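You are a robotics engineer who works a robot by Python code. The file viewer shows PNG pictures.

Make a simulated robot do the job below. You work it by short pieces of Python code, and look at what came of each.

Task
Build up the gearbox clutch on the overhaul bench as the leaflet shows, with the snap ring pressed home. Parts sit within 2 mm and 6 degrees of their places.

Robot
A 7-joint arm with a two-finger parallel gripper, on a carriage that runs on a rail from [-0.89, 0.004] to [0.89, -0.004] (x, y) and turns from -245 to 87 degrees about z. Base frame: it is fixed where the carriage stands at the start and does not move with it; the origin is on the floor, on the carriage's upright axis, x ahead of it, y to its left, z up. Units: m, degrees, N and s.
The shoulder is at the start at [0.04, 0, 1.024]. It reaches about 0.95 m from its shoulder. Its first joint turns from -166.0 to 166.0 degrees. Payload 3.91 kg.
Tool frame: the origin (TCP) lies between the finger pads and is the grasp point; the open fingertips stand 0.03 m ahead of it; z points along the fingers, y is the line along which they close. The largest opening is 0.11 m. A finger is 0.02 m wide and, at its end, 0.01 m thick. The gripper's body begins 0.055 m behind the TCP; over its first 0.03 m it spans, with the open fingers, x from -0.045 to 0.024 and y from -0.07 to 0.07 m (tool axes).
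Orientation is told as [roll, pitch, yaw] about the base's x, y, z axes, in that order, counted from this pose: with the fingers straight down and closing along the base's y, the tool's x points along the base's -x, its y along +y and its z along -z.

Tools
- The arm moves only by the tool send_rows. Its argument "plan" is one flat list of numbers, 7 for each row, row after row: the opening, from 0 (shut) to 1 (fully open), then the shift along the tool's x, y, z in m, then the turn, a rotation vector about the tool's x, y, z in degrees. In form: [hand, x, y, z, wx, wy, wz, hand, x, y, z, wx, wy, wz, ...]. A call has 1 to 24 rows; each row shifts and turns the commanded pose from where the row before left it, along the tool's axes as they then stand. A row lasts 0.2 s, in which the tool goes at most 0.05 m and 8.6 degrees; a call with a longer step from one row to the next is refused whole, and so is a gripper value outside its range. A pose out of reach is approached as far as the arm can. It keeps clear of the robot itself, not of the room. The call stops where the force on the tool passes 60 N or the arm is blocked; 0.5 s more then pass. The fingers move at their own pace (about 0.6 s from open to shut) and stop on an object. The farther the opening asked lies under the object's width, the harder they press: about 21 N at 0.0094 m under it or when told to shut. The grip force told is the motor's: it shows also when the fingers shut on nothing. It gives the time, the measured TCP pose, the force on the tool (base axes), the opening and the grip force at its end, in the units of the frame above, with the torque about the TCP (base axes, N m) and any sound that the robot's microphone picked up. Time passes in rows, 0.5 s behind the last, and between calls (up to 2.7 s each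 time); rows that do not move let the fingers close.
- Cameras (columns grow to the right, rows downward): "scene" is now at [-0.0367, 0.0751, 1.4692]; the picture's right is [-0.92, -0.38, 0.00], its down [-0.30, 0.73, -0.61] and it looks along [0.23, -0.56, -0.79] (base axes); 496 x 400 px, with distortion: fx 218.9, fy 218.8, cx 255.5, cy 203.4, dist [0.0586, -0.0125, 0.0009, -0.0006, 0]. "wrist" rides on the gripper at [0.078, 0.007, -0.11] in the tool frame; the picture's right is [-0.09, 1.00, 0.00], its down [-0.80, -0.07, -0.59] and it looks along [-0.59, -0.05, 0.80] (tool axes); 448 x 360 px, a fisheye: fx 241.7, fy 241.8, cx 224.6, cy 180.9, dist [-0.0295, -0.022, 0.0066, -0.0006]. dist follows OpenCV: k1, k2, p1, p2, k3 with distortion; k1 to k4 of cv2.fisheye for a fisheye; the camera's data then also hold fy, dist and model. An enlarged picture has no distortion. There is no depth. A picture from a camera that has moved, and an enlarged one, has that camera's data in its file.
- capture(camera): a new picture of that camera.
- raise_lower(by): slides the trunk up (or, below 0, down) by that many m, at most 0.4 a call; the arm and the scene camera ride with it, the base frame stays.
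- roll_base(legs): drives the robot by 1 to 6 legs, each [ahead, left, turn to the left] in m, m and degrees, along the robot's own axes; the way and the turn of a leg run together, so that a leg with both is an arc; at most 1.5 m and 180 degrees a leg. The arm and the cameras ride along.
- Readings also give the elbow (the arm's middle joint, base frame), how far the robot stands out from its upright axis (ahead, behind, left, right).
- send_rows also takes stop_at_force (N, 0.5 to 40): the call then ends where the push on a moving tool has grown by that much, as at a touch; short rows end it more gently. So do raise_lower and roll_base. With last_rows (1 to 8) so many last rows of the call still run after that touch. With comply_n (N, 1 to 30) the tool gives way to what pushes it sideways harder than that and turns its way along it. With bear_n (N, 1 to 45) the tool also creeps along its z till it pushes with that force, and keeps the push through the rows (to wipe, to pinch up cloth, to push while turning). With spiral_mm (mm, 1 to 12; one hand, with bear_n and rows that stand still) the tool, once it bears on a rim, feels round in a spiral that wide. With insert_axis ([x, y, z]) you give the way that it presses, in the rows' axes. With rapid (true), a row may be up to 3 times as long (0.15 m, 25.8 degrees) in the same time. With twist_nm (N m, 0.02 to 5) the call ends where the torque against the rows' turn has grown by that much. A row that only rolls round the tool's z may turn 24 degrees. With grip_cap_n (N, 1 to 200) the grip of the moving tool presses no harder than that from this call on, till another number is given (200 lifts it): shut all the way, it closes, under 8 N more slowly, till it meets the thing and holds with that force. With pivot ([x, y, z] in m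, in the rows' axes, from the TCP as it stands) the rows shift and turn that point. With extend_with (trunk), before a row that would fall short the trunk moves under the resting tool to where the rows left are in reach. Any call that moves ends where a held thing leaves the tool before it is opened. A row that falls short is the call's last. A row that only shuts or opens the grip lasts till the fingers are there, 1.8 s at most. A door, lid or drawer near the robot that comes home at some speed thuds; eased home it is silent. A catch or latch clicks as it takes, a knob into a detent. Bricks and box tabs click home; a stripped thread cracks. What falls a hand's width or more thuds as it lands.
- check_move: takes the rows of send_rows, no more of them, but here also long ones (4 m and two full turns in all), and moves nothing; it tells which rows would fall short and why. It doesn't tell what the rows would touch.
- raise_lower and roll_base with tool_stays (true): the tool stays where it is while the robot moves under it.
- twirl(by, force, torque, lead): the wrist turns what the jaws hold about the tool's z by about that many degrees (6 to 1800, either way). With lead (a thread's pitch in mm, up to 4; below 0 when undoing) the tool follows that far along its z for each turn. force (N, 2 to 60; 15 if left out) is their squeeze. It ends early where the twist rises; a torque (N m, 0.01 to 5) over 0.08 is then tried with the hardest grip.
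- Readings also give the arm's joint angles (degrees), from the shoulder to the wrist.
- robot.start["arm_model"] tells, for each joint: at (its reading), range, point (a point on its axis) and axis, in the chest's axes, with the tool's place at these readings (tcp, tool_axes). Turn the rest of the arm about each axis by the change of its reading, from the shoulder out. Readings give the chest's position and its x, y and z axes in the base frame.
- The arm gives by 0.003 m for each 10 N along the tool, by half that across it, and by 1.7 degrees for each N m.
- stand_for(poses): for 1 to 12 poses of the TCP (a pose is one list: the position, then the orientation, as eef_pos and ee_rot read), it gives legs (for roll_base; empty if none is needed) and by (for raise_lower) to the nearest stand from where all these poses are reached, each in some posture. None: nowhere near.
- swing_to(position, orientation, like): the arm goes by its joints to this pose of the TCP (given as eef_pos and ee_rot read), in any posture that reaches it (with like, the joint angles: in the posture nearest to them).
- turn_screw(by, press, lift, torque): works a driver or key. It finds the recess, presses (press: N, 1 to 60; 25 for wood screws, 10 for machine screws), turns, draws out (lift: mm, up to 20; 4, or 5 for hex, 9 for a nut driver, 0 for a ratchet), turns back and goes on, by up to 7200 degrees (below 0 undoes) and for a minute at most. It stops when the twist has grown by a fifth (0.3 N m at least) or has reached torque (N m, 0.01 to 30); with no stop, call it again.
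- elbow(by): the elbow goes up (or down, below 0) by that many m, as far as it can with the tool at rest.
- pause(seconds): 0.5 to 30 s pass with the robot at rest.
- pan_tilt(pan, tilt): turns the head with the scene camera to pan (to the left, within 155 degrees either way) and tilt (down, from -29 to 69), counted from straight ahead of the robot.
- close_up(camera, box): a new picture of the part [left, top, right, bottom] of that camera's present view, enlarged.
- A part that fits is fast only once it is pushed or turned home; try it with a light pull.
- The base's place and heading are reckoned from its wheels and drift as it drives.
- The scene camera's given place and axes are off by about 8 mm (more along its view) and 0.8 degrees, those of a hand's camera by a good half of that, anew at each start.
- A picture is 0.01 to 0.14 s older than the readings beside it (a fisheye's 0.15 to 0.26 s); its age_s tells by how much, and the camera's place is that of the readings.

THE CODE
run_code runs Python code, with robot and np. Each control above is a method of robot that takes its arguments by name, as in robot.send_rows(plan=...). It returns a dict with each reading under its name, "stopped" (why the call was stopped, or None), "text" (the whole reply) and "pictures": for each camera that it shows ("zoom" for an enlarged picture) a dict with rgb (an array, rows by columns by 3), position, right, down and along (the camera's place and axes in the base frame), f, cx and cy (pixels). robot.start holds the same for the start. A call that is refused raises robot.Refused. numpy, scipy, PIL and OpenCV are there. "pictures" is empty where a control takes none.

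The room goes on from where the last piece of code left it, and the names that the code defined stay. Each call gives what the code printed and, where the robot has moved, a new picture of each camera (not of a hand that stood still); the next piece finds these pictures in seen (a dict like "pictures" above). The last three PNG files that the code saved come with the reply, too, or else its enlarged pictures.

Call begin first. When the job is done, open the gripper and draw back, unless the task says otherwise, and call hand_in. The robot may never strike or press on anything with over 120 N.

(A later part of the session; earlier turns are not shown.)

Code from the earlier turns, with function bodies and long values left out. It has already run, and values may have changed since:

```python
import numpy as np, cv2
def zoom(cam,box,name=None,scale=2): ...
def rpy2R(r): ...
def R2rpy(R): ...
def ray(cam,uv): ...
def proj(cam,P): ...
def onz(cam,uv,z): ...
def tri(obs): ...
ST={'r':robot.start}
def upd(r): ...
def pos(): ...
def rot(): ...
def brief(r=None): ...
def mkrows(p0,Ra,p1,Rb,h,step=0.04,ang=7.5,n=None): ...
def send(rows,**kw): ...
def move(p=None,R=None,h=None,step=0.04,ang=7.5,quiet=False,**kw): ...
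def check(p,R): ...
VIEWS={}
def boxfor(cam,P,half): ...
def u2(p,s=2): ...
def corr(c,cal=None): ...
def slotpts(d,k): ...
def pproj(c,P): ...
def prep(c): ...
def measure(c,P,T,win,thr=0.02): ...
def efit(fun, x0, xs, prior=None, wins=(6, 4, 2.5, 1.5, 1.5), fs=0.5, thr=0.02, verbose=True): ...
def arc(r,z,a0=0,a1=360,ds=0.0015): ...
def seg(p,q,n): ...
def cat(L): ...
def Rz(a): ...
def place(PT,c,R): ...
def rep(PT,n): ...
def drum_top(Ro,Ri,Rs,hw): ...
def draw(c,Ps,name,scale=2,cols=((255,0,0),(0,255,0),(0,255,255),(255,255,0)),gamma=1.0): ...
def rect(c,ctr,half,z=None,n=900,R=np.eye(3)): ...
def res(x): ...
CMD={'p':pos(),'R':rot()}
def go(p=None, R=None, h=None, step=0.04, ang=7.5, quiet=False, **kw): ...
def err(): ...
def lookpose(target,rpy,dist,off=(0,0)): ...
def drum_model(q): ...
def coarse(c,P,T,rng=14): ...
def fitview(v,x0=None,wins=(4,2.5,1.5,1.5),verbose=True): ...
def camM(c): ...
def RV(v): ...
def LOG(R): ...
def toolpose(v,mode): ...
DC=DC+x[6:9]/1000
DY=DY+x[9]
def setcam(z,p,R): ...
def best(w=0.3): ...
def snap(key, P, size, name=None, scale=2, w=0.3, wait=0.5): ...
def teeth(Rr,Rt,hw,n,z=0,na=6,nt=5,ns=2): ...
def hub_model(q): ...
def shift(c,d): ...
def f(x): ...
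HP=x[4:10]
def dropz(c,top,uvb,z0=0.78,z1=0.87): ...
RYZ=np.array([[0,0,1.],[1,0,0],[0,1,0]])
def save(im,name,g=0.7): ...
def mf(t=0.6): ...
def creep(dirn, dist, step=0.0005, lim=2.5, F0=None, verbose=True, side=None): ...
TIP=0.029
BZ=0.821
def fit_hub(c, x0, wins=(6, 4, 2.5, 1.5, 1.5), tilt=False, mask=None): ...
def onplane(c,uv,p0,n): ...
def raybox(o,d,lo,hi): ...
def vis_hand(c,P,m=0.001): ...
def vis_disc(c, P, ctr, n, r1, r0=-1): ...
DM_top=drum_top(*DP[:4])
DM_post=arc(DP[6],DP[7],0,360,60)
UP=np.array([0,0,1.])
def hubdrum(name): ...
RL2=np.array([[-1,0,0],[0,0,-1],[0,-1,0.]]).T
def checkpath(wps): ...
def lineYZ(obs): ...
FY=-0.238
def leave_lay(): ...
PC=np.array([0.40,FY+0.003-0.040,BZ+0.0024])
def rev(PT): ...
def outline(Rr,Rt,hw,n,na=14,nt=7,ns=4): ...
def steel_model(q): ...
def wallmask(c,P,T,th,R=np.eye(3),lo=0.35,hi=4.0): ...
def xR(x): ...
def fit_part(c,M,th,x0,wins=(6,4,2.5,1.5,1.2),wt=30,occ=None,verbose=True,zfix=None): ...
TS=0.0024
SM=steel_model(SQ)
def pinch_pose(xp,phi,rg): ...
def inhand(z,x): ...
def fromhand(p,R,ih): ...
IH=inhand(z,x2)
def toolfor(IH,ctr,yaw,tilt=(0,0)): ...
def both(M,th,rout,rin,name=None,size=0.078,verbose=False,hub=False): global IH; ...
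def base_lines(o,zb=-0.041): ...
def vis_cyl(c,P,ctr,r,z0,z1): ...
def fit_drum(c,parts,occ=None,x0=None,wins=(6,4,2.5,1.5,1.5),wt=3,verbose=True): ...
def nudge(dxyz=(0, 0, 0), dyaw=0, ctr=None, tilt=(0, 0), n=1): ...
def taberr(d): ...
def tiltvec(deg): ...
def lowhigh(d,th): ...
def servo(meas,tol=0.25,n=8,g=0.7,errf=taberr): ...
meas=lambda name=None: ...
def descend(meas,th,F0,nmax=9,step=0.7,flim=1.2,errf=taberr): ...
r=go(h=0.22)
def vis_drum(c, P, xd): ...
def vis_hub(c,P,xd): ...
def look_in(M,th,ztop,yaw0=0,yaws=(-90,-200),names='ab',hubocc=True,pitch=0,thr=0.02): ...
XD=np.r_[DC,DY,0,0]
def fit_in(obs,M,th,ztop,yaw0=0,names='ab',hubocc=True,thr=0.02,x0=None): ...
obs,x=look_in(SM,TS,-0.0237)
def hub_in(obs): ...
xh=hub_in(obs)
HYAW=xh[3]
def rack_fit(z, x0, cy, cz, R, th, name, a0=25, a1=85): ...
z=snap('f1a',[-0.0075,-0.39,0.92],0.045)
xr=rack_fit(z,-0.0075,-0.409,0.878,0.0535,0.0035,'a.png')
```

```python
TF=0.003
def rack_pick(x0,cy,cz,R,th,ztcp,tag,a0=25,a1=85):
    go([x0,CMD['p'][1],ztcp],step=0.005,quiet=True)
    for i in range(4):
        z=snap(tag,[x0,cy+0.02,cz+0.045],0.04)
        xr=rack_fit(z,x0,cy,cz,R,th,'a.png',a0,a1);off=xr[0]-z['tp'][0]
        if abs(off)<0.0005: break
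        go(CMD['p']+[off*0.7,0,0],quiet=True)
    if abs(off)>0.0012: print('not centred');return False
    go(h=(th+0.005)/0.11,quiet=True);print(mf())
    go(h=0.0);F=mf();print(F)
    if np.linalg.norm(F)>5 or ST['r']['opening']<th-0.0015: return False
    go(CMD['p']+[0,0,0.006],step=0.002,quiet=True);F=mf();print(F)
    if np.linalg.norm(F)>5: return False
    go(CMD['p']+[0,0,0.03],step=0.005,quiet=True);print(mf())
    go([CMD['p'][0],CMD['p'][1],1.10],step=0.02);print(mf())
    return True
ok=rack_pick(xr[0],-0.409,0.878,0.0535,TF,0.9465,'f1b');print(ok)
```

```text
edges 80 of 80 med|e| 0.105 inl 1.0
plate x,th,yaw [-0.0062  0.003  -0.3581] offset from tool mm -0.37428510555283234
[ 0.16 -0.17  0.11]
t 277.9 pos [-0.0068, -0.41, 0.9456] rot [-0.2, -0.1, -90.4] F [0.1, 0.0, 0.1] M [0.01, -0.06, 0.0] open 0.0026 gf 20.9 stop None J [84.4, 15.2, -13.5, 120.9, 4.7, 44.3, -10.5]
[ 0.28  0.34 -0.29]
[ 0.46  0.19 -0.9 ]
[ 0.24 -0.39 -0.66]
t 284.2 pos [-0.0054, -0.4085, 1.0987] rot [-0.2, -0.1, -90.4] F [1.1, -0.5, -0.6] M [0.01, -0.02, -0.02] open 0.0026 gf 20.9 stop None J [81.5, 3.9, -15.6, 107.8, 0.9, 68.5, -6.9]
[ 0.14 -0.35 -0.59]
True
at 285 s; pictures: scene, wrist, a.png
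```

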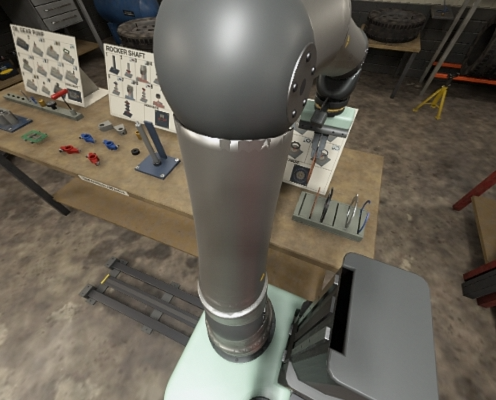

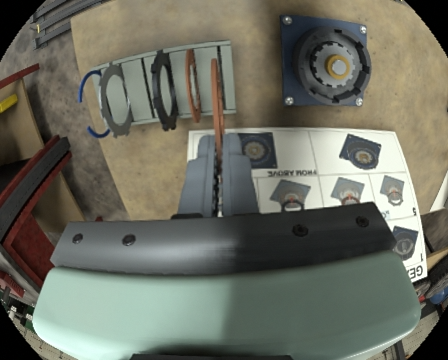

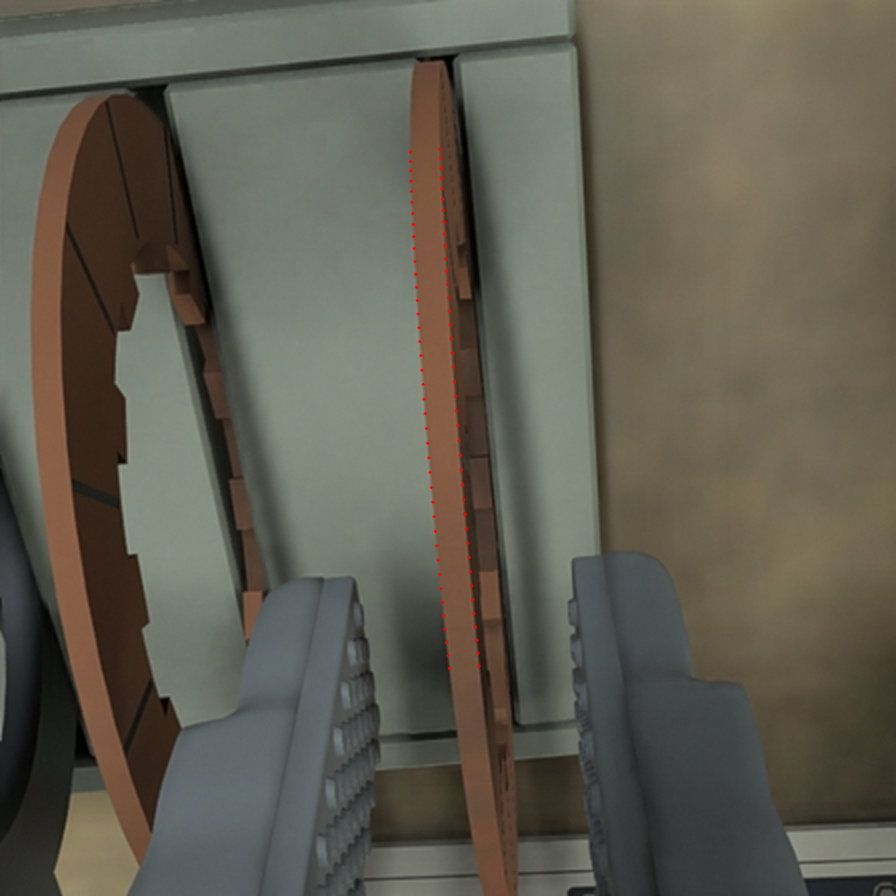

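```python
def lay(th,tag):
    go([0.38,-0.30,1.08],[0,0,-90],step=0.03,quiet=True)
    go([0.40,-0.21,0.98],RL2,step=0.02,ang=6,quiet=True)
    go([0.40,FY+0.004+TIP,0.86],RL2,step=0.015,quiet=True)
    go([0.40,FY+0.0035+TIP,BZ+th/2+0.004],RL2,step=0.005)
    F0=mf(2.0);print(F0)
    lg=creep([0,0,-1],0.007,step=0.0005,lim=1.2,F0=F0,side=3)
    snap(tag,CMD['p']+[0,-0.04,0],0.05,'b.png')
    return lg[-1,5]>1.2 and abs(CMD['p'][2]-BZ-th/2)<0.002
ok=lay(TF,'layf1');print(ok)
if ok:
    go(CMD['p']+[0,0,0.0005],quiet=True);leave_lay()
    z=snap('p0',PC,0.07,'a.png')
```

```text
t 296.3 pos [0.399, -0.207, 0.8262] rot [-89.7, 0.0, -0.3] F [0.5, -0.2, -0.4] M [0.08, -0.01, 0.0] open 0.0026 gf 21.3 stop None J [10.4, 59.5, 10.3, 124.7, -94.3, 98.9, 93.1]
[-0.05 -0.06 -0.62]
[[ 400.   -205.5   825.      0.33    0.14    0.15    0.03   -0.01   -0.03]
 [ 400.   -205.5   824.5    -0.1     0.37    0.02    0.05    0.     -0.02]
 [ 400.   -205.5   824.     -0.07   -0.12   -0.33    0.04    0.03    0.01]
 [ 400.   -205.5   823.5     0.34   -0.08   -0.13    0.03   -0.02    0.02]
 [ 400.   -205.5   823.     -0.3     0.22    0.02    0.05   -0.04   -0.01]
 [ 400.   -205.5   822.5    -0.07    0.16    0.5    -0.03    0.     -0.05]
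 [ 400.   -205.5   822.     -0.06    0.25    0.5    -0.03    0.04    0.02]
 [ 400.   -205.5   821.5     0.18    0.12    3.19   -0.06    0.01    0.02]]
True
t 317.3 pos [0.3995, -0.2716, 0.9795] rot [0.0, -0.1, -90.1] F [0.2, 0.1, -0.4] M [0.02, -0.02, 0.01] open 0.1095 gf 0.1 stop None J [52.4, 17.1, 18.0, 111.9, -6.7, 51.9, 59.2]
at 318 s; pictures: scene, wrist, b.png, a.png
```

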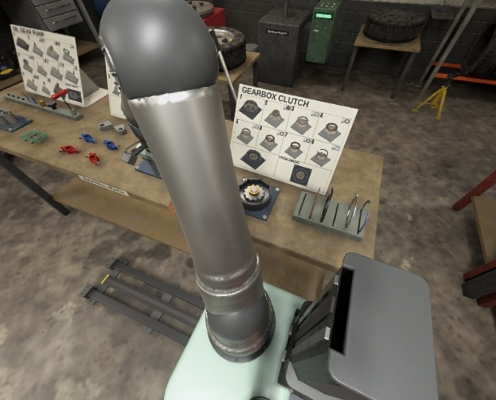

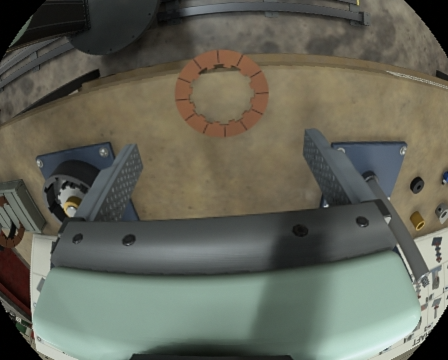

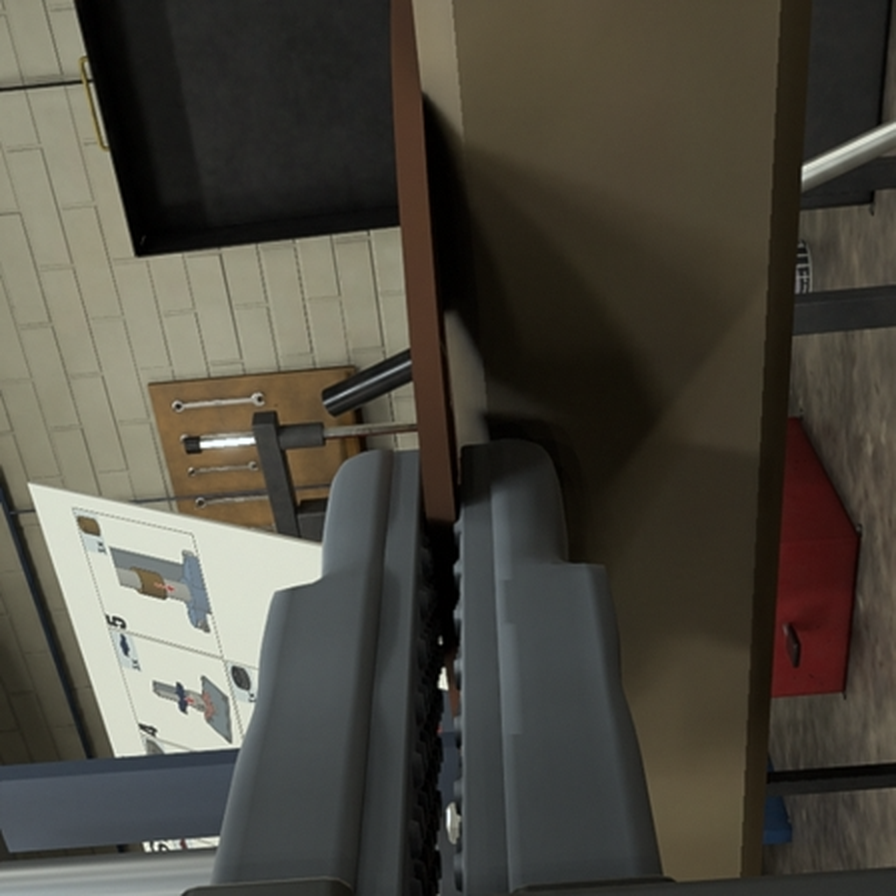

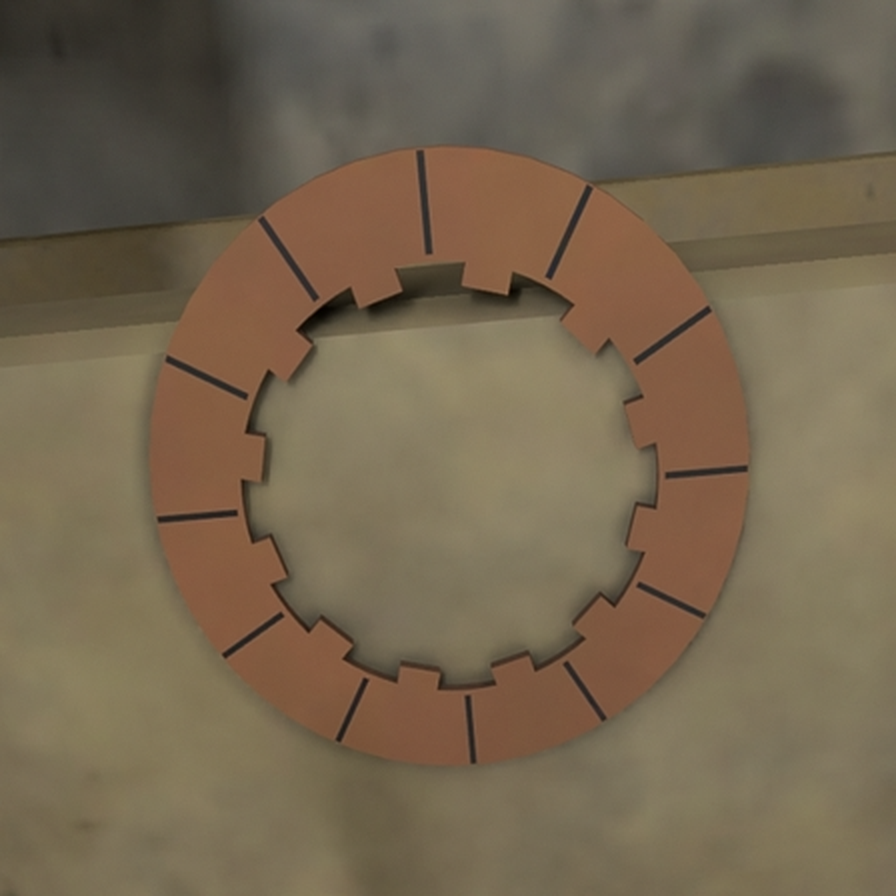

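```python
def fric_model(q):
    Ro,Rr,Rt,hw=q[:4];a=np.degrees(np.arcsin(hw/Rr))+1.2;r0=np.sqrt(Rr**2-hw**2)
    one=cat([rev(arc(Rr,0,a,30-a,7)),seg([Rt,hw,0],[Rt,-hw,0],6),seg([r0,hw,0],[Rt,hw,0],3),seg([Rt,-hw,0],[r0,-hw,0],3)])
    return cat([place(rep(one,12),[0,0,0],Rz(15)),arc(Ro,0,0,360,140)])
FQ=np.array([0.0535,0.0378,0.0338,0.004])
x,P=fit_part(z,fric_model(FQ),TF,np.r_[PC[0],PC[1],BZ+TF,0],wins=(10,6,4,2,1.5),zfix=BZ+TF);print(x)
P,T=place(fric_model(FQ),x[:3],xR(x));mask=wallmask(z,P,T,TF)
y=efit(lambda y:[(z,*place(fric_model(y[3:]),[y[0],y[1],BZ+TF],Rz(y[2])),mask)],np.r_[x[:2],x[3],FQ],[1e-3,1e-3,1]+[1e-3]*4,wins=(3,2,1.2));print(y[:3],y[3:]*1000)
FQ=y[3:].copy();FM=fric_model(FQ);xp=np.r_[y[0],y[1],BZ+TF,y[2],0,0]
draw(z,[place(FM,xp[:3],xR(xp))[0][mask]],'a.png')
# inner pad rests on the two teeth either side of a notch
rin=FQ[2]*np.cos(np.radians(15))-0.0003;RGF=(FQ[0]+rin)/2;print(rin,RGF,FQ[0]-rin)
p,rpy=pinch_pose(xp,-30,RGF)
go(p+[0,0,0.89],rpy,h=0.29,step=0.025,quiet=True)
go(p+[0,0,0.858],rpy,step=0.008)
z=snap('p1',xp[:3],0.062)
xp,P=fit_part(z,FM,TF,xp);print(xp);draw(z,[P],'b.png')
p,rpy=pinch_pose(xp,-30,RGF);print((p-z['tp'])*1000,rpy,R2rpy(z['tR']))
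```

```text
edges 208 of 368 med|e| 0.686 inl 0.5
[ 0.4001 -0.2723  0.824  -0.2562  0.0036 -0.0067]
edges 212 of 368 med|e| 0.092 inl 0.94
[ 0.3999 -0.2719 -0.3217] [53.2194 37.1681 33.4001  3.9296]
0.031962061719724495 0.042590751025009414 0.021257378610569838
t 320.7 pos [0.4353, -0.2949, 0.8581] rot [-0.1, 0.2, -120.7] F [0.8, 0.1, 0.1] M [0.0, 0.02, -0.02] open 0.0322 gf 0.1 stop None J [44.0, 33.6, 9.2, 108.2, -7.8, 38.8, 90.5]
edges 216 of 368 med|e| 0.095 inl 1.0
[ 0.4    -0.2711  0.8243 -0.1125 -0.0003  0.0052]
[   0.4473    1.3897 -858.03  ] [0, 0, np.float64(-120.11250452941385)] [  -0.0498    0.1001 -120.5108]
at 321 s; pictures: scene, wrist, a.png, b.png
```

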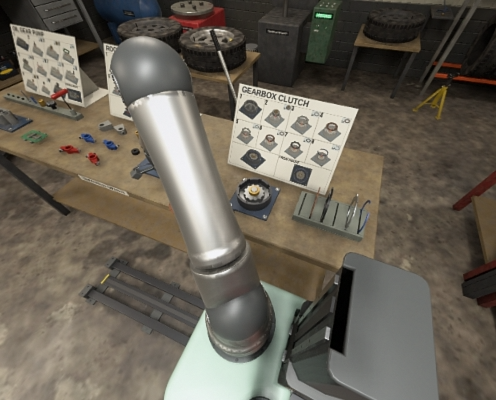

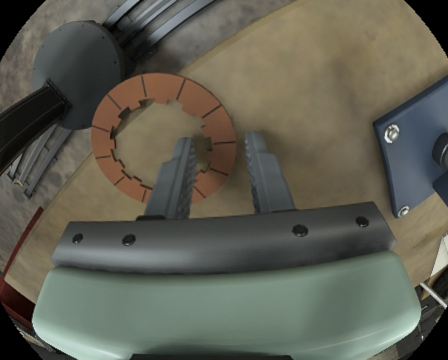

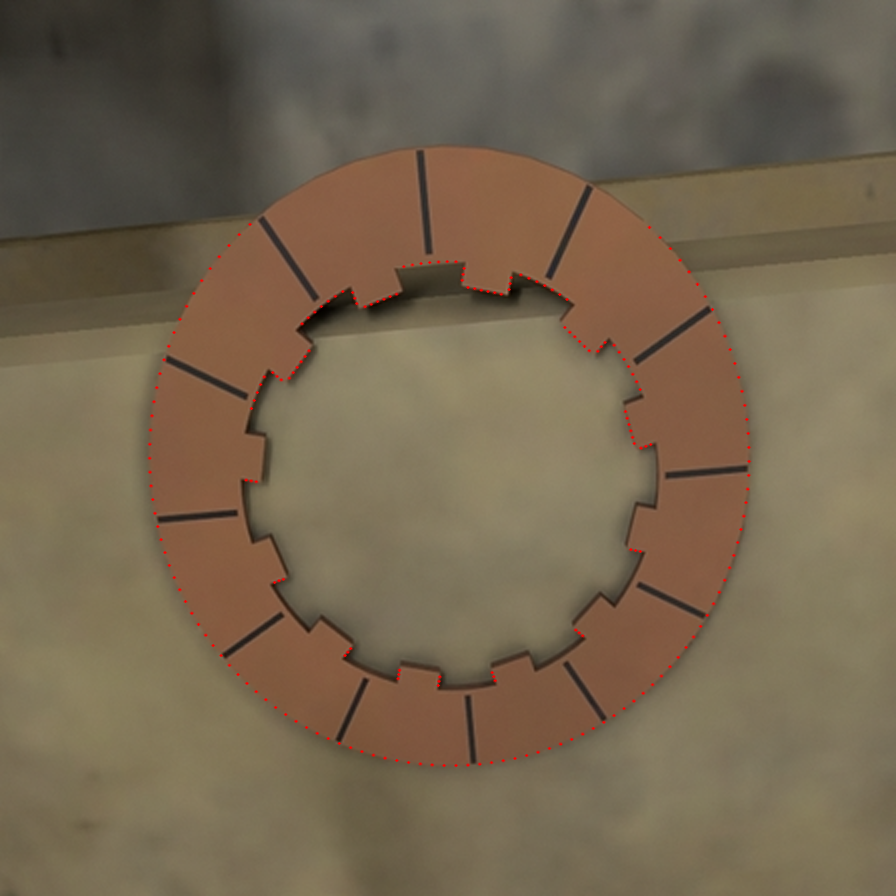

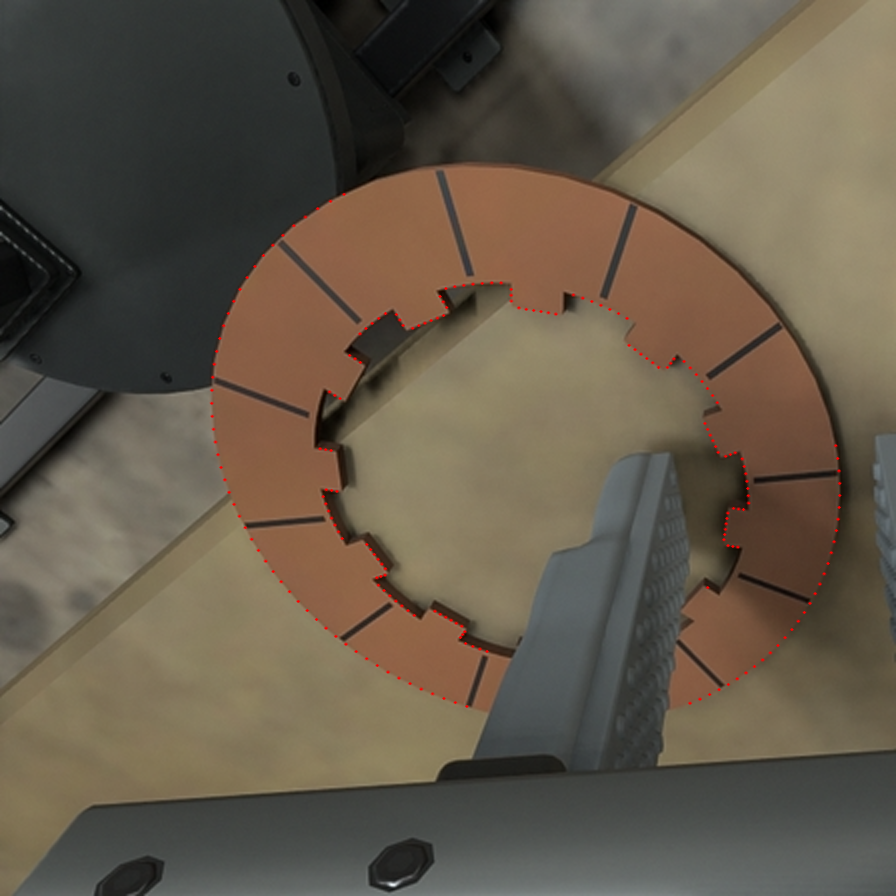

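```python
def pinch(M,th,xp,phi,rg,width,size=0.062):
    global IH
    p,rpy=pinch_pose(xp,phi,rg);z=VIEWS['p1'];dd=(p-z['tp'])*[1,1,0]
    go(CMD['p']+dd*0.8+[0,0,-0.006],Rz((rpy[2]-R2rpy(z['tR'])[2]+180)%360-180)@CMD['R'],step=0.002,quiet=True)
    F0=mf(1.5)
    lg=creep([0,0,-1],0.004,step=0.0004,lim=1.5,F0=F0,verbose=False);print(lg[-2:].round(2))
    zc=CMD['p'][2]+lg[-1,5]/5500;print('contact',zc)
    if abs(zc-0.850)>0.0012: print('unexpected contact');return None
    go([CMD['p'][0],CMD['p'][1],zc+0.0003],quiet=True)
    go(h=(width+0.003)/0.11,quiet=True);go(h=0.0);print(mf()-F0)
    z=snap('p2a',xp[:3],size);xa,P=fit_part(z,M,th,xp,wt=0.2);print('on bench, in hand',inhand(z,xa)[0]*1000,xa[3:])
    go(CMD['p']+[0,0,0.007],step=0.002);print(mf()-F0)
    z=snap('p2',xp[:3],size)
    x2,P=fit_part(z,M,th,xa+[0,0,0.0065,0,0,0],wt=0.2);print(x2);IH=inhand(z,x2);print(IH[0]*1000);draw(z,[P],'a.png')
    return x2
x2=pinch(FM,TF,xp,-30,RGF,0.0213)
```

```text
[[ 437.07 -292.24  850.     -0.08   -0.06    1.08    0.      0.04    0.04]
 [ 437.07 -292.24  849.6    -0.41   -0.06    3.15   -0.02    0.03    0.  ]]
contact 0.8501727272727275
t 332.1 pos [0.4374, -0.2925, 0.8501] rot [0.0, 0.1, -120.2] F [0.3, 0.3, 0.7] M [-0.04, -0.01, 0.01] open 0.0204 gf 21.1 stop None J [43.7, 34.3, 9.0, 108.5, -8.0, 37.9, 90.4]
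[-0.01  0.25  0.08]
edges 198 of 368 med|e| 0.066 inl 0.99
on bench, in hand [  0.3976 -42.5783  26.2329] [-0.6737 -0.1277  0.0215]
t 334.3 pos [0.4363, -0.293, 0.857] rot [0.0, 0.1, -120.3] F [0.4, 0.9, -0.3] M [-0.03, -0.02, 0.01] open 0.0204 gf 21.5 stop None J [43.7, 33.6, 9.0, 108.5, -7.8, 38.5, 90.2]
[-0.41 -0.24 -0.85]
edges 201 of 368 med|e| 0.068 inl 0.99
[ 0.4002 -0.2707  0.831  -0.7288 -0.1279  0.0246]
[  0.4093 -42.5855  26.2266]
at 335 s; pictures: scene, wrist, a.png
```

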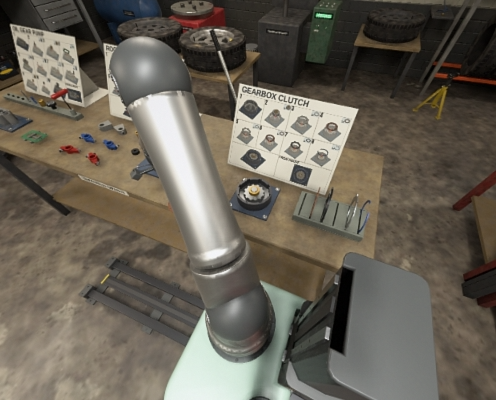

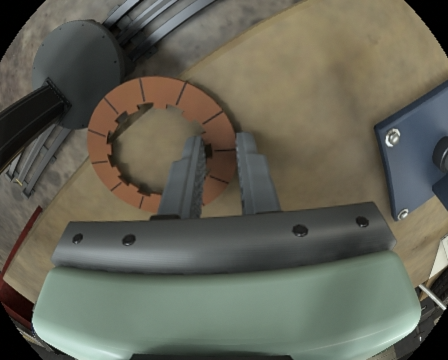

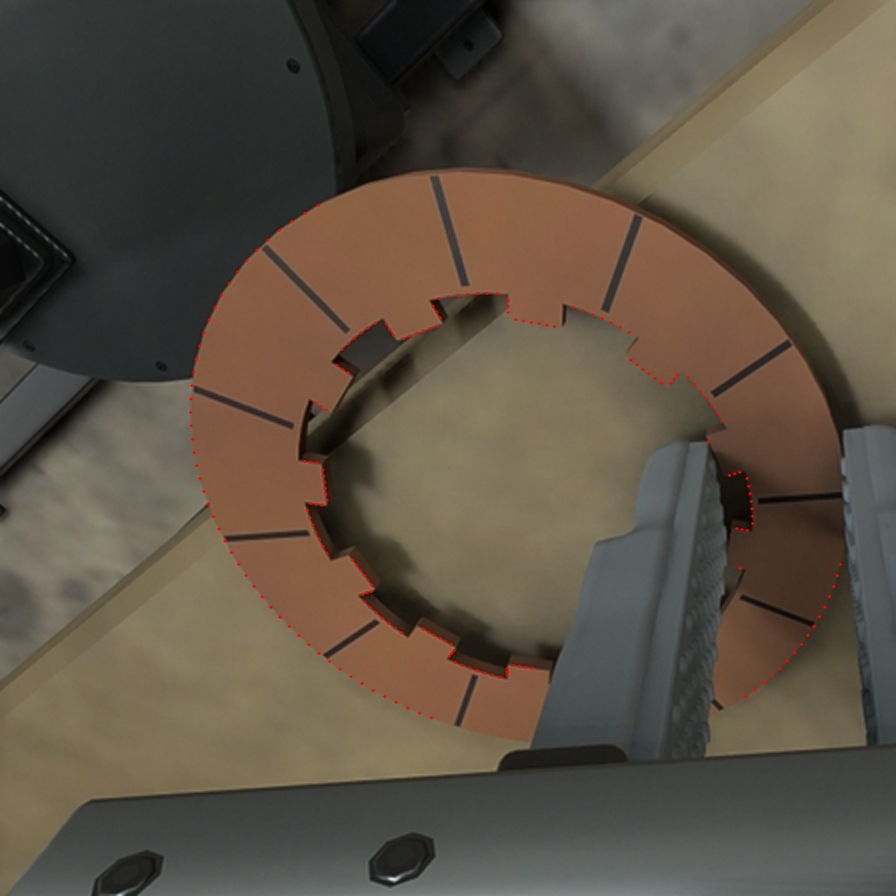

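```python
FQ=FQ*1.005;FM=fric_model(FQ);RGF*=1.005
z=VIEWS['p2'];x2,P=fit_part(z,FM,TF,x2,wt=0.2);IH=inhand(z,x2);print(IH[0]*1000)
HM=hub_model(HP)
def both_f(name=None,size=0.064):
    global IH
    z=snap('both',DC+[0,0,0.003],size)
    xp,Pp=fit_part(z,FM,TF,fromhand(z['tp'],z['tR'],IH),wt=0.3,wins=(4,3,2,1.2,1.2),verbose=False)
    n=xR(xp)[:,2];occ=lambda P:vis_disc(z,P,xp[:3],n,0.0548,0.0325)&vis_disc(z,P,xp[:3]-n*TF,n,0.0548,0.0325)
    xd,Pd=fit_drum(z,[DM_top,DM_post],occ,wins=(4,3,2,1.2,1.2),wt=5,verbose=False)
    IH=inhand(z,xp)
    hc=xd[:3]+xR(xd)@HOFF;hy=xd[3]+HYAW-DY
    # check with the hub itself, height and tilt held
    P0,T0=place(HM,hc,Rz(hy));m=vis_hand(z,P0)&occ(P0)&(vis_cyl(z,P0,xd,0.0198,hc[2],hc[2]+0.0135)|(P0[:,2]>hc[2]+0.01))&vis_cyl(z,P0,xd,0.0128,hc[2]+0.0141,xd[2]+0.0085)
    y=efit(lambda y:[(z,*place(HM,[y[0],y[1],hc[2]],RV([xd[4],xd[5],0])@Rz(y[2])),m)],[hc[0],hc[1],hy],[1e-3,1e-3,1],prior=lambda y:[(y[2]-hy)*0.3],wins=(2,1.2,1.2),verbose=False)
    if name: draw(z,[Pp,Pd,P0[m]],name,gamma=0.7)
    d=np.r_[(xp[:2]-(hc[:2]+y[:2])/2)*1000,(xp[2]-xd[2])*1000,(xp[3]-hy+15)%30-15,xp[4:6]-xd[4:6]]
    print('rel',d.round(2),'inhand',(IH[0]*1000).round(2),'hub seen',((y[:2]-hc[:2])*1000).round(2),round(y[2]-hy,2))
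    return d,xp,xd,z
HOFF=xh[:3]-DC
def hub_err(d): return max(np.hypot(d[0],d[1]),np.hypot(d[0],d[1])+35*abs(np.radians(d[3]))-0.3)
go([CMD['p'][0],CMD['p'][1],0.93],step=0.015,quiet=True)
p,R=toolfor(IH,DC+[0,0,0.035],HYAW);go(p,R,step=0.02)
p,R=toolfor(IH,DC+[0,0,0.004+TF],HYAW);go(p,R,step=0.005)
nudge(tilt=tiltvec(1.5),n=2)
d,xp,xd,z=servo(both_f,tol=0.3,errf=hub_err);print(lowhigh(d,TF))
both_f('a.png');
```

```text
edges 200 of 368 med|e| 0.068 inl 0.99
[  0.0353 -42.8395  26.9013]
t 339.9 pos [0.2046, -0.4115, 0.9294] rot [0.2, 0.2, -119.7] F [0.6, 0.8, -0.5] M [0.01, -0.03, -0.03] open 0.0204 gf 21.2 stop None J [72.9, 20.2, 5.3, 116.0, -2.2, 43.9, 53.4]
t 341.4 pos [0.206, -0.4129, 0.9004] rot [0.1, 0.3, -119.3] F [0.0, -0.2, -1.4] M [0.02, -0.03, -0.02] open 0.0204 gf 21.1 stop None J [74.0, 23.4, 6.8, 117.0, -3.8, 39.9, 54.5]
rel [-0.51  0.09  6.27 -0.07 -0.58 -1.29] inhand [  0.08 -42.82  26.82] hub seen [-0.05  0.04] 0.02
rel [-0.52  0.05  6.25 -0.09 -0.57 -1.32] inhand [  0.08 -42.82  26.81] hub seen [-0.09 -0.02] -0.06
rel [-0.54  0.02  6.24 -0.1  -0.59 -1.29] inhand [  0.08 -42.83  26.82] hub seen [-0.06  0.02] 0.0
rel [-0.52  0.04  6.26 -0.13 -0.55 -1.31] inhand [  0.09 -42.82  26.83] hub seen [-0.09 -0.02] -0.08
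rel [ 0.43  0.42  5.99 -0.14 -0.58 -1.31] inhand [  0.07 -42.8   26.82] hub seen [-0.07 -0.03] -0.09
rel [ 0.33 -0.44  5.74 -0.12 -0.54 -1.31] inhand [  0.09 -42.8   26.84] hub seen [-0.06 -0.04] -0.14
rel [-0.04  0.51  6.59 -0.15 -0.54 -1.29] inhand [  0.1  -42.81  26.84] hub seen [-0.05  0.02] -0.04
rel [-0.14  0.12  6.26  0.37 -0.56 -1.37] inhand [  0.1  -42.81  26.83] hub seen [-0.08  0.  ] -0.07
(np.float64(1.8527738584172606), np.float64(4.661551318714763))
rel [-0.1   0.1   6.29  0.37 -0.55 -1.36] inhand [  0.1  -42.81  26.83] hub seen [-0.08 -0.01] -0.09
at 350 s; pictures: scene, wrist, a.png
```

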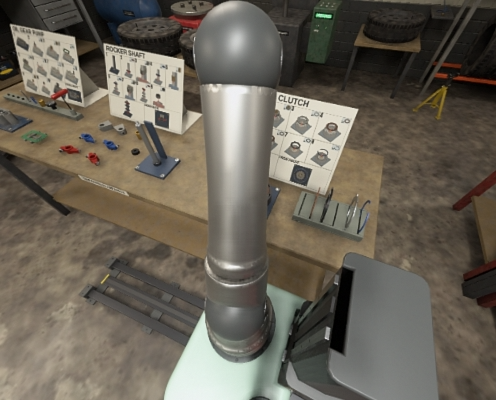

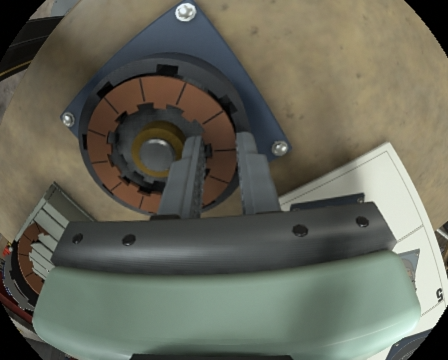

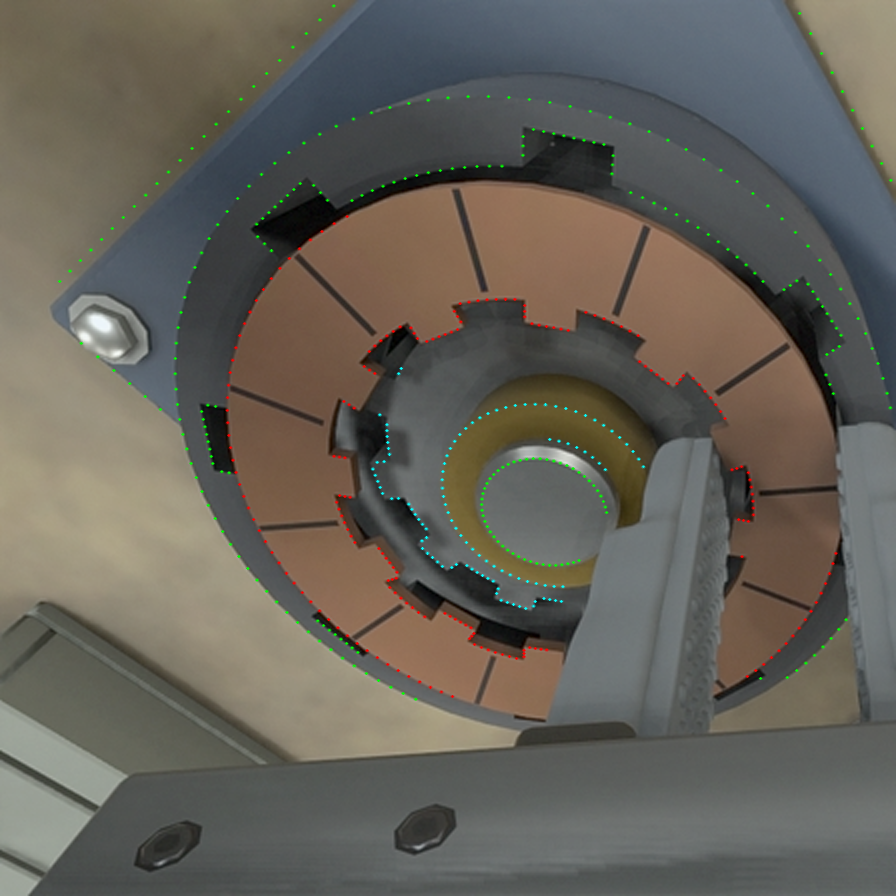

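```python
def servo2(meas,th,errf,tol=0.28,hz=0.5,n=25,ztol=0.7):
    # stick-slip arm: small corrections, stop as soon as a picture is within tolerance
    for i in range(n):
        d,xp,xd,z=meas();hi=lowhigh(d,th)[1]
        if errf(d)<tol and abs(hi-hz)<ztol: return True,d
        g=0.5 if np.hypot(d[0],d[1])>0.8 else 0.35
        nudge([-d[0]*g,-d[1]*g,-(hi-hz)*0.5],-d[3]*0.35 if abs(d[3])>0.1 else 0)
    return False,d
nudge([0,0,-3.2],n=4)
ok,d=servo2(both_f,TF,hub_err);print(ok,lowhigh(d,TF))
if ok:
    r=go(h=0.0248/0.11);print(r['text'][-300:])
    z=snap('rel',DC,0.066,'a.png')
```

```text
rel [ 0.46 -0.85  2.98  0.38 -0.48 -1.39] inhand [  0.11 -42.81  26.81] hub seen [-0.05 -0.03] -0.06
rel [ 0.09  0.19  2.79  0.4  -0.53 -1.45] inhand [  0.1  -42.82  26.81] hub seen [-0.1  -0.02] -0.06
rel [-0.61  0.02  2.37 -0.12 -0.6  -1.45] inhand [  0.09 -42.85  26.87] hub seen [-0.11 -0.02] -0.06
rel [-0.48  0.01  1.97 -0.14 -0.5  -1.45] inhand [  0.1  -42.82  26.84] hub seen [-0.1  -0.04] -0.09
rel [-0.48 -0.01  2.   -0.15 -0.5  -1.45] inhand [  0.1  -42.82  26.84] hub seen [-0.09 -0.01] -0.05
rel [ 0.46  0.36  1.71 -0.14 -0.53 -1.33] inhand [  0.08 -42.84  26.91] hub seen [-0.08  0.  ] 0.01
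rel [ 0.46  0.36  1.75 -0.15 -0.53 -1.34] inhand [  0.08 -42.83  26.91] hub seen [-0.07 -0.  ] 0.0
rel [ 0.46  0.36  1.75 -0.15 -0.52 -1.35] inhand [  0.08 -42.83  26.91] hub seen [-0.07 -0.  ] -0.01
rel [-0.57 -0.37  2.55  0.35 -0.62 -1.47] inhand [  0.1  -42.81  26.83] hub seen [-0.1  -0.05] -0.12
rel [-0.53 -0.39  2.26  0.36 -0.57 -1.47] inhand [  0.11 -42.82  26.84] hub seen [-0.08 -0.01] -0.04
rel [-0.26 -0.08  1.69 -0.16 -0.56 -1.47] inhand [  0.09 -42.86  26.9 ] hub seen [-0.08 -0.04] -0.08
True (np.float64(-2.801565493141604), np.float64(0.1800187647193121))
t 360.6 pos [0.2048, -0.4118, 0.8974] rot [1.7, 0.5, -119.3] F [1.0, 0.8, 0.4] M [-0.01, -0.02, -0.01] open 0.025 gf 0.0 stop None J [74.9, 23.2, 7.2, 118.0, -2.5, 38.0, 53.0]
out the tool's z of: [180.0, -280.0]
trunk travel left (down, up): [-0.469, 0.121]
robot x, y, heading: [-0.0023, -0.0009, -0.1]
stands out: [1.1, 1.1, 0.22, 0.468]
chest position: [0.0007, -0.0005, 1.0253]
chest axes: [[1.0, 0.0, 0.0], [0.0, 1.0, 0.0], [0.0, 0.0, 1.0]]
head pan, tilt: [-67.6, 52.5]
at 361 s; pictures: scene, wrist, a.png
```

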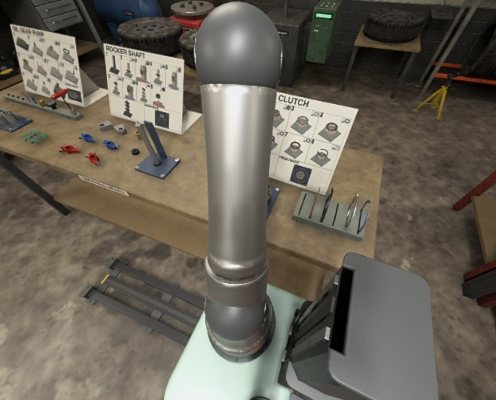

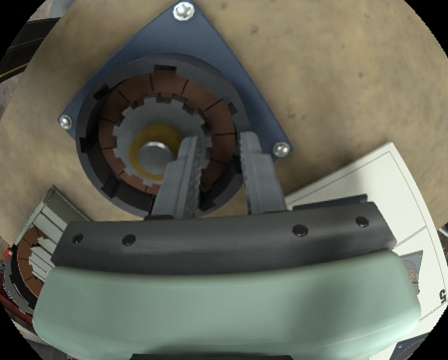

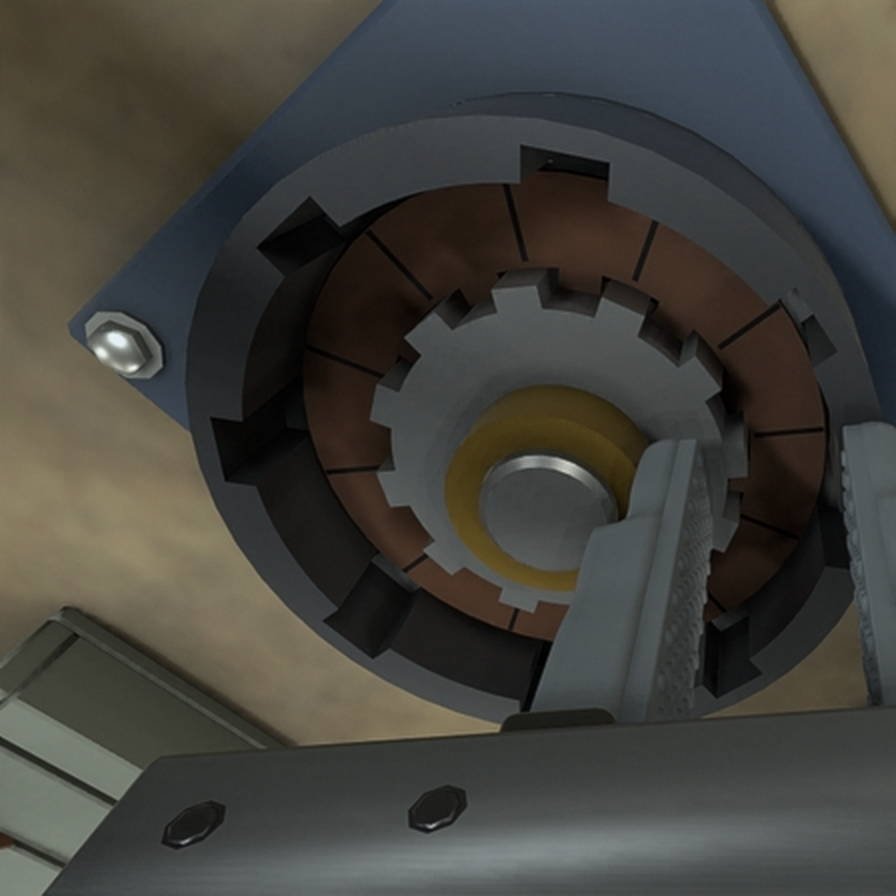

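```python
go(CMD['p']+[0,0,0.035],step=0.01,quiet=True)
GR=rep(cat([seg([0.040,0.0005,0],[0.052,0.0005,0],5),seg([0.040,-0.0005,0],[0.052,-0.0005,0],5)]),12)
obs,x=look_in(cat([arc(FQ[0],0,0,360,160),GR]),TF,-0.0205,yaw0=0.3)
xh=hub_in(obs);HYAW=xh[3];HOFF=xh[:3]-DC
```

```text
edges 381 of 560 med|e| 0.124 inl 0.94
in drum: offset mm [  0.03   0.08 -20.39] yaw 0.35 tilt [-0.01  0.08]
edges 584 of 600 med|e| 0.164 inl 0.92
hub: offset mm [-0.18  0.17 -9.89] yaw 0.29 tilt [-0.06  0.07]
at 368 s; pictures: scene, wrist, a.png, b.png
```

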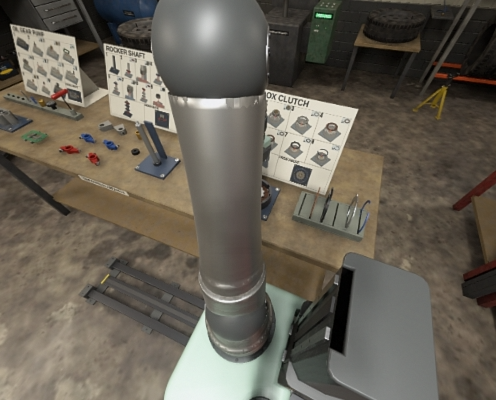

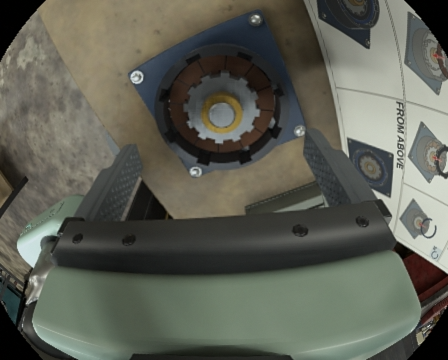

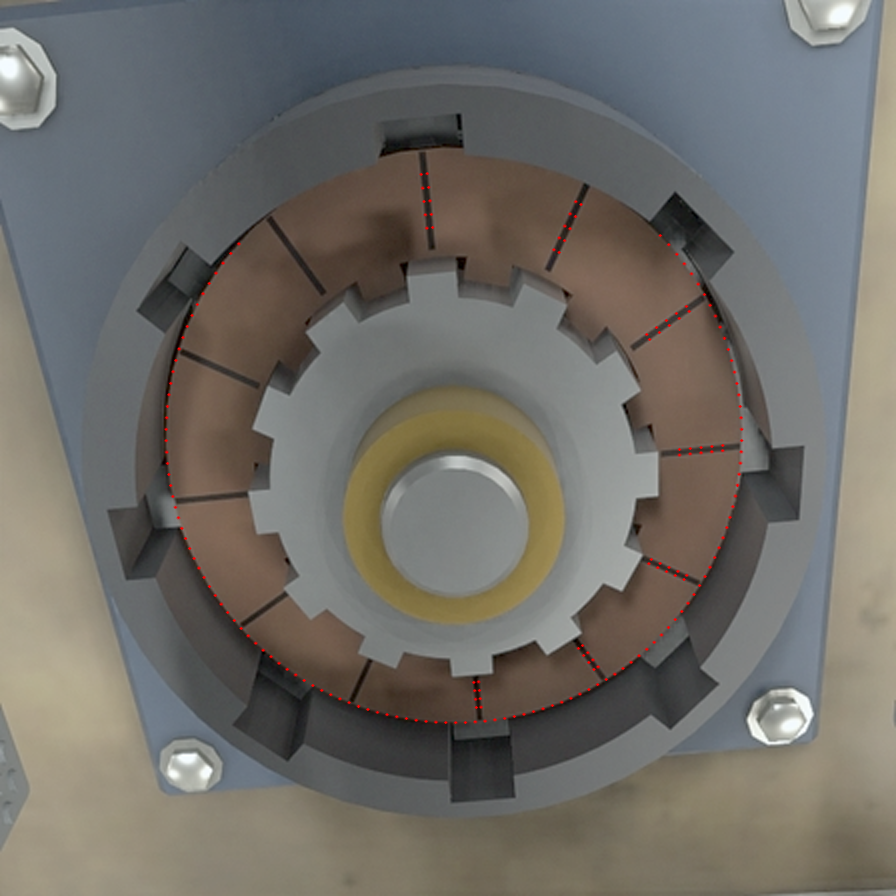

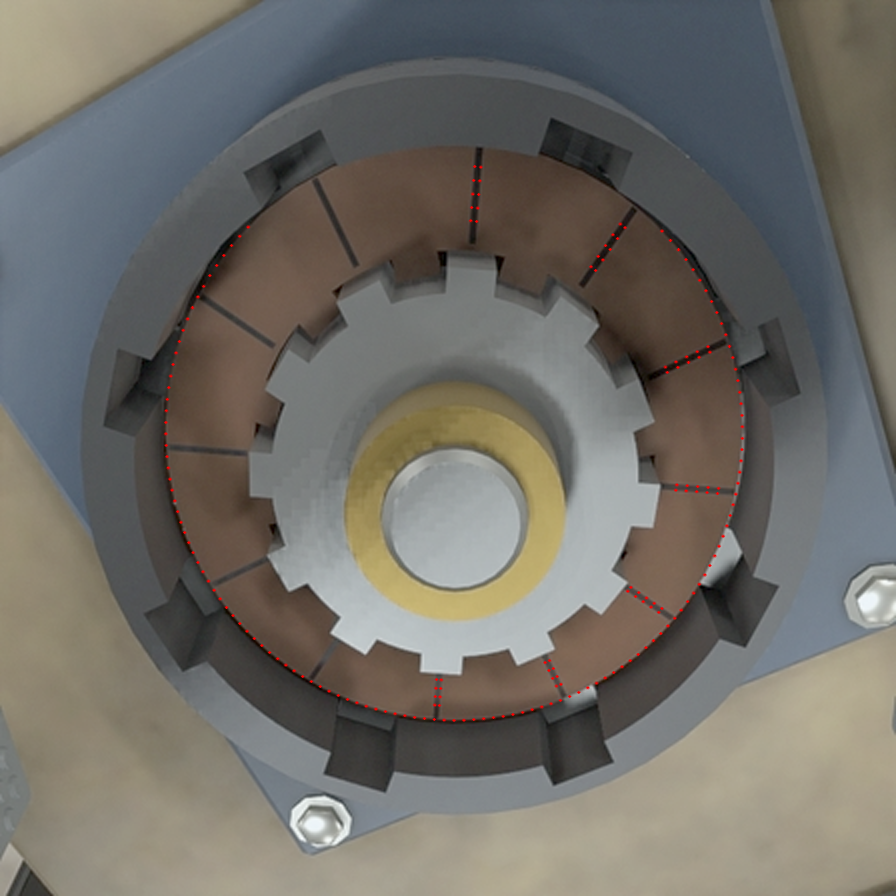

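```python
go([0.12,-0.38,1.03],[0,0,-120],h=0.18,quiet=True)
go([-0.158,-0.409,1.02],[0,0,-90.2],quiet=True)
go([-0.158,-0.409,0.985],step=0.012)
z=snap('s2a',[-0.158,-0.39,0.93],0.045)
xr=rack_fit(z,-0.1585,-0.409,0.886,0.0544,TS,'a.png',53,82)
```

```text
t 373.4 pos [-0.1586, -0.4058, 0.9823] rot [-0.1, 0.1, -90.4] F [0.5, -0.2, 0.4] M [0.0, 0.0, 0.0] open 0.0197 gf 0.0 stop None J [105.6, 16.9, -12.3, 111.0, 4.4, 52.6, -29.7]
edges 80 of 80 med|e| 0.093 inl 1.0
plate x,th,yaw [-0.1578  0.0026 -0.2346] offset from tool mm 0.4676632880692422
at 374 s; pictures: scene, wrist, a.png
```

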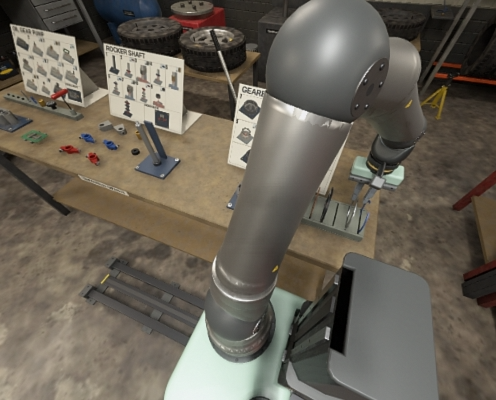

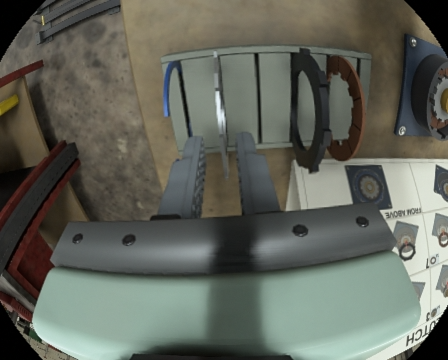

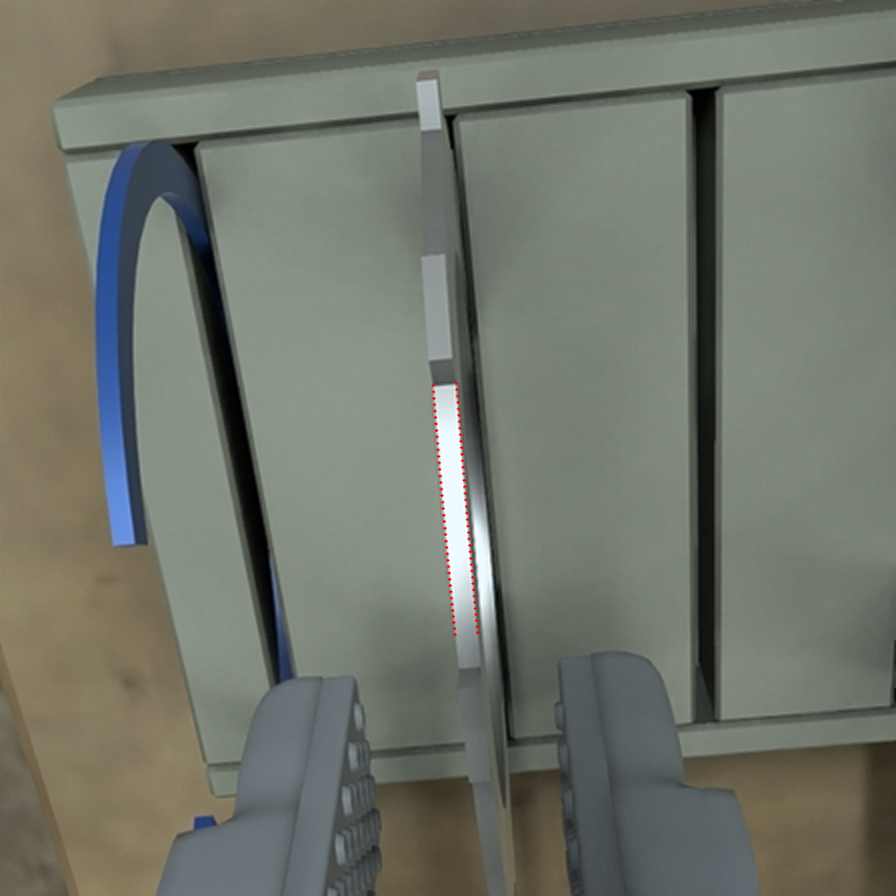

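```python
CMD['p']=CMD['p']+[0,0.001,0]
go([CMD['p'][0],-0.409,CMD['p'][2]],quiet=True)
ok=rack_pick(xr[0],-0.409,0.886,0.0544,TS,0.955,'s2b',53,82);print(ok,err())
checkpath([([0.38,-0.30,1.08],[0,0,-90],5),([0.40,-0.21,0.98],RL2,12),([0.40,-0.205,0.822],RL2,4)])
```

```text
edges 80 of 80 med|e| 0.149 inl 0.92
plate x,th,yaw [-0.1552  0.0025 -0.0584] offset from tool mm 3.1324208675191367
edges 80 of 80 med|e| 0.075 inl 1.0
plate x,th,yaw [-0.1577  0.0026 -0.2454] offset from tool mm -1.6937767226881117
edges 80 of 80 med|e| 0.1 inl 1.0
plate x,th,yaw [-0.1583  0.0026 -0.1895] offset from tool mm -0.7423791517020273
edges 80 of 80 med|e| 0.09 inl 1.0
plate x,th,yaw [-0.1576  0.0026 -0.1838] offset from tool mm -0.042212683457554245
[-0.13  0.1   0.07]
t 381.5 pos [-0.1583, -0.4087, 0.9521] rot [-0.1, 0.0, -90.4] F [0.1, -0.9, -0.3] M [-0.03, -0.01, 0.01] open 0.0023 gf 21.0 stop None J [105.6, 19.6, -12.3, 112.6, 5.4, 48.3, -30.3]
[ 0.44 -0.31 -0.04]
[-0.22  0.08 -1.1 ]
[-0.05 -0.36 -1.27]
t 387.9 pos [-0.1589, -0.4077, 1.0965] rot [-0.1, 0.0, -90.4] F [0.1, -0.4, -0.4] M [-0.01, -0.01, 0.01] open 0.0023 gf 20.9 stop None J [103.1, 10.3, -14.8, 100.1, 2.7, 70.0, -28.2]
[ 0.14 -0.17 -0.7 ]
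True (array([-1.815,  1.4  , -3.9  ]), array([ 0.1005,  0.0995, -0.1999]))
every row is in reach
at 388 s; pictures: scene, wrist, a.png
```

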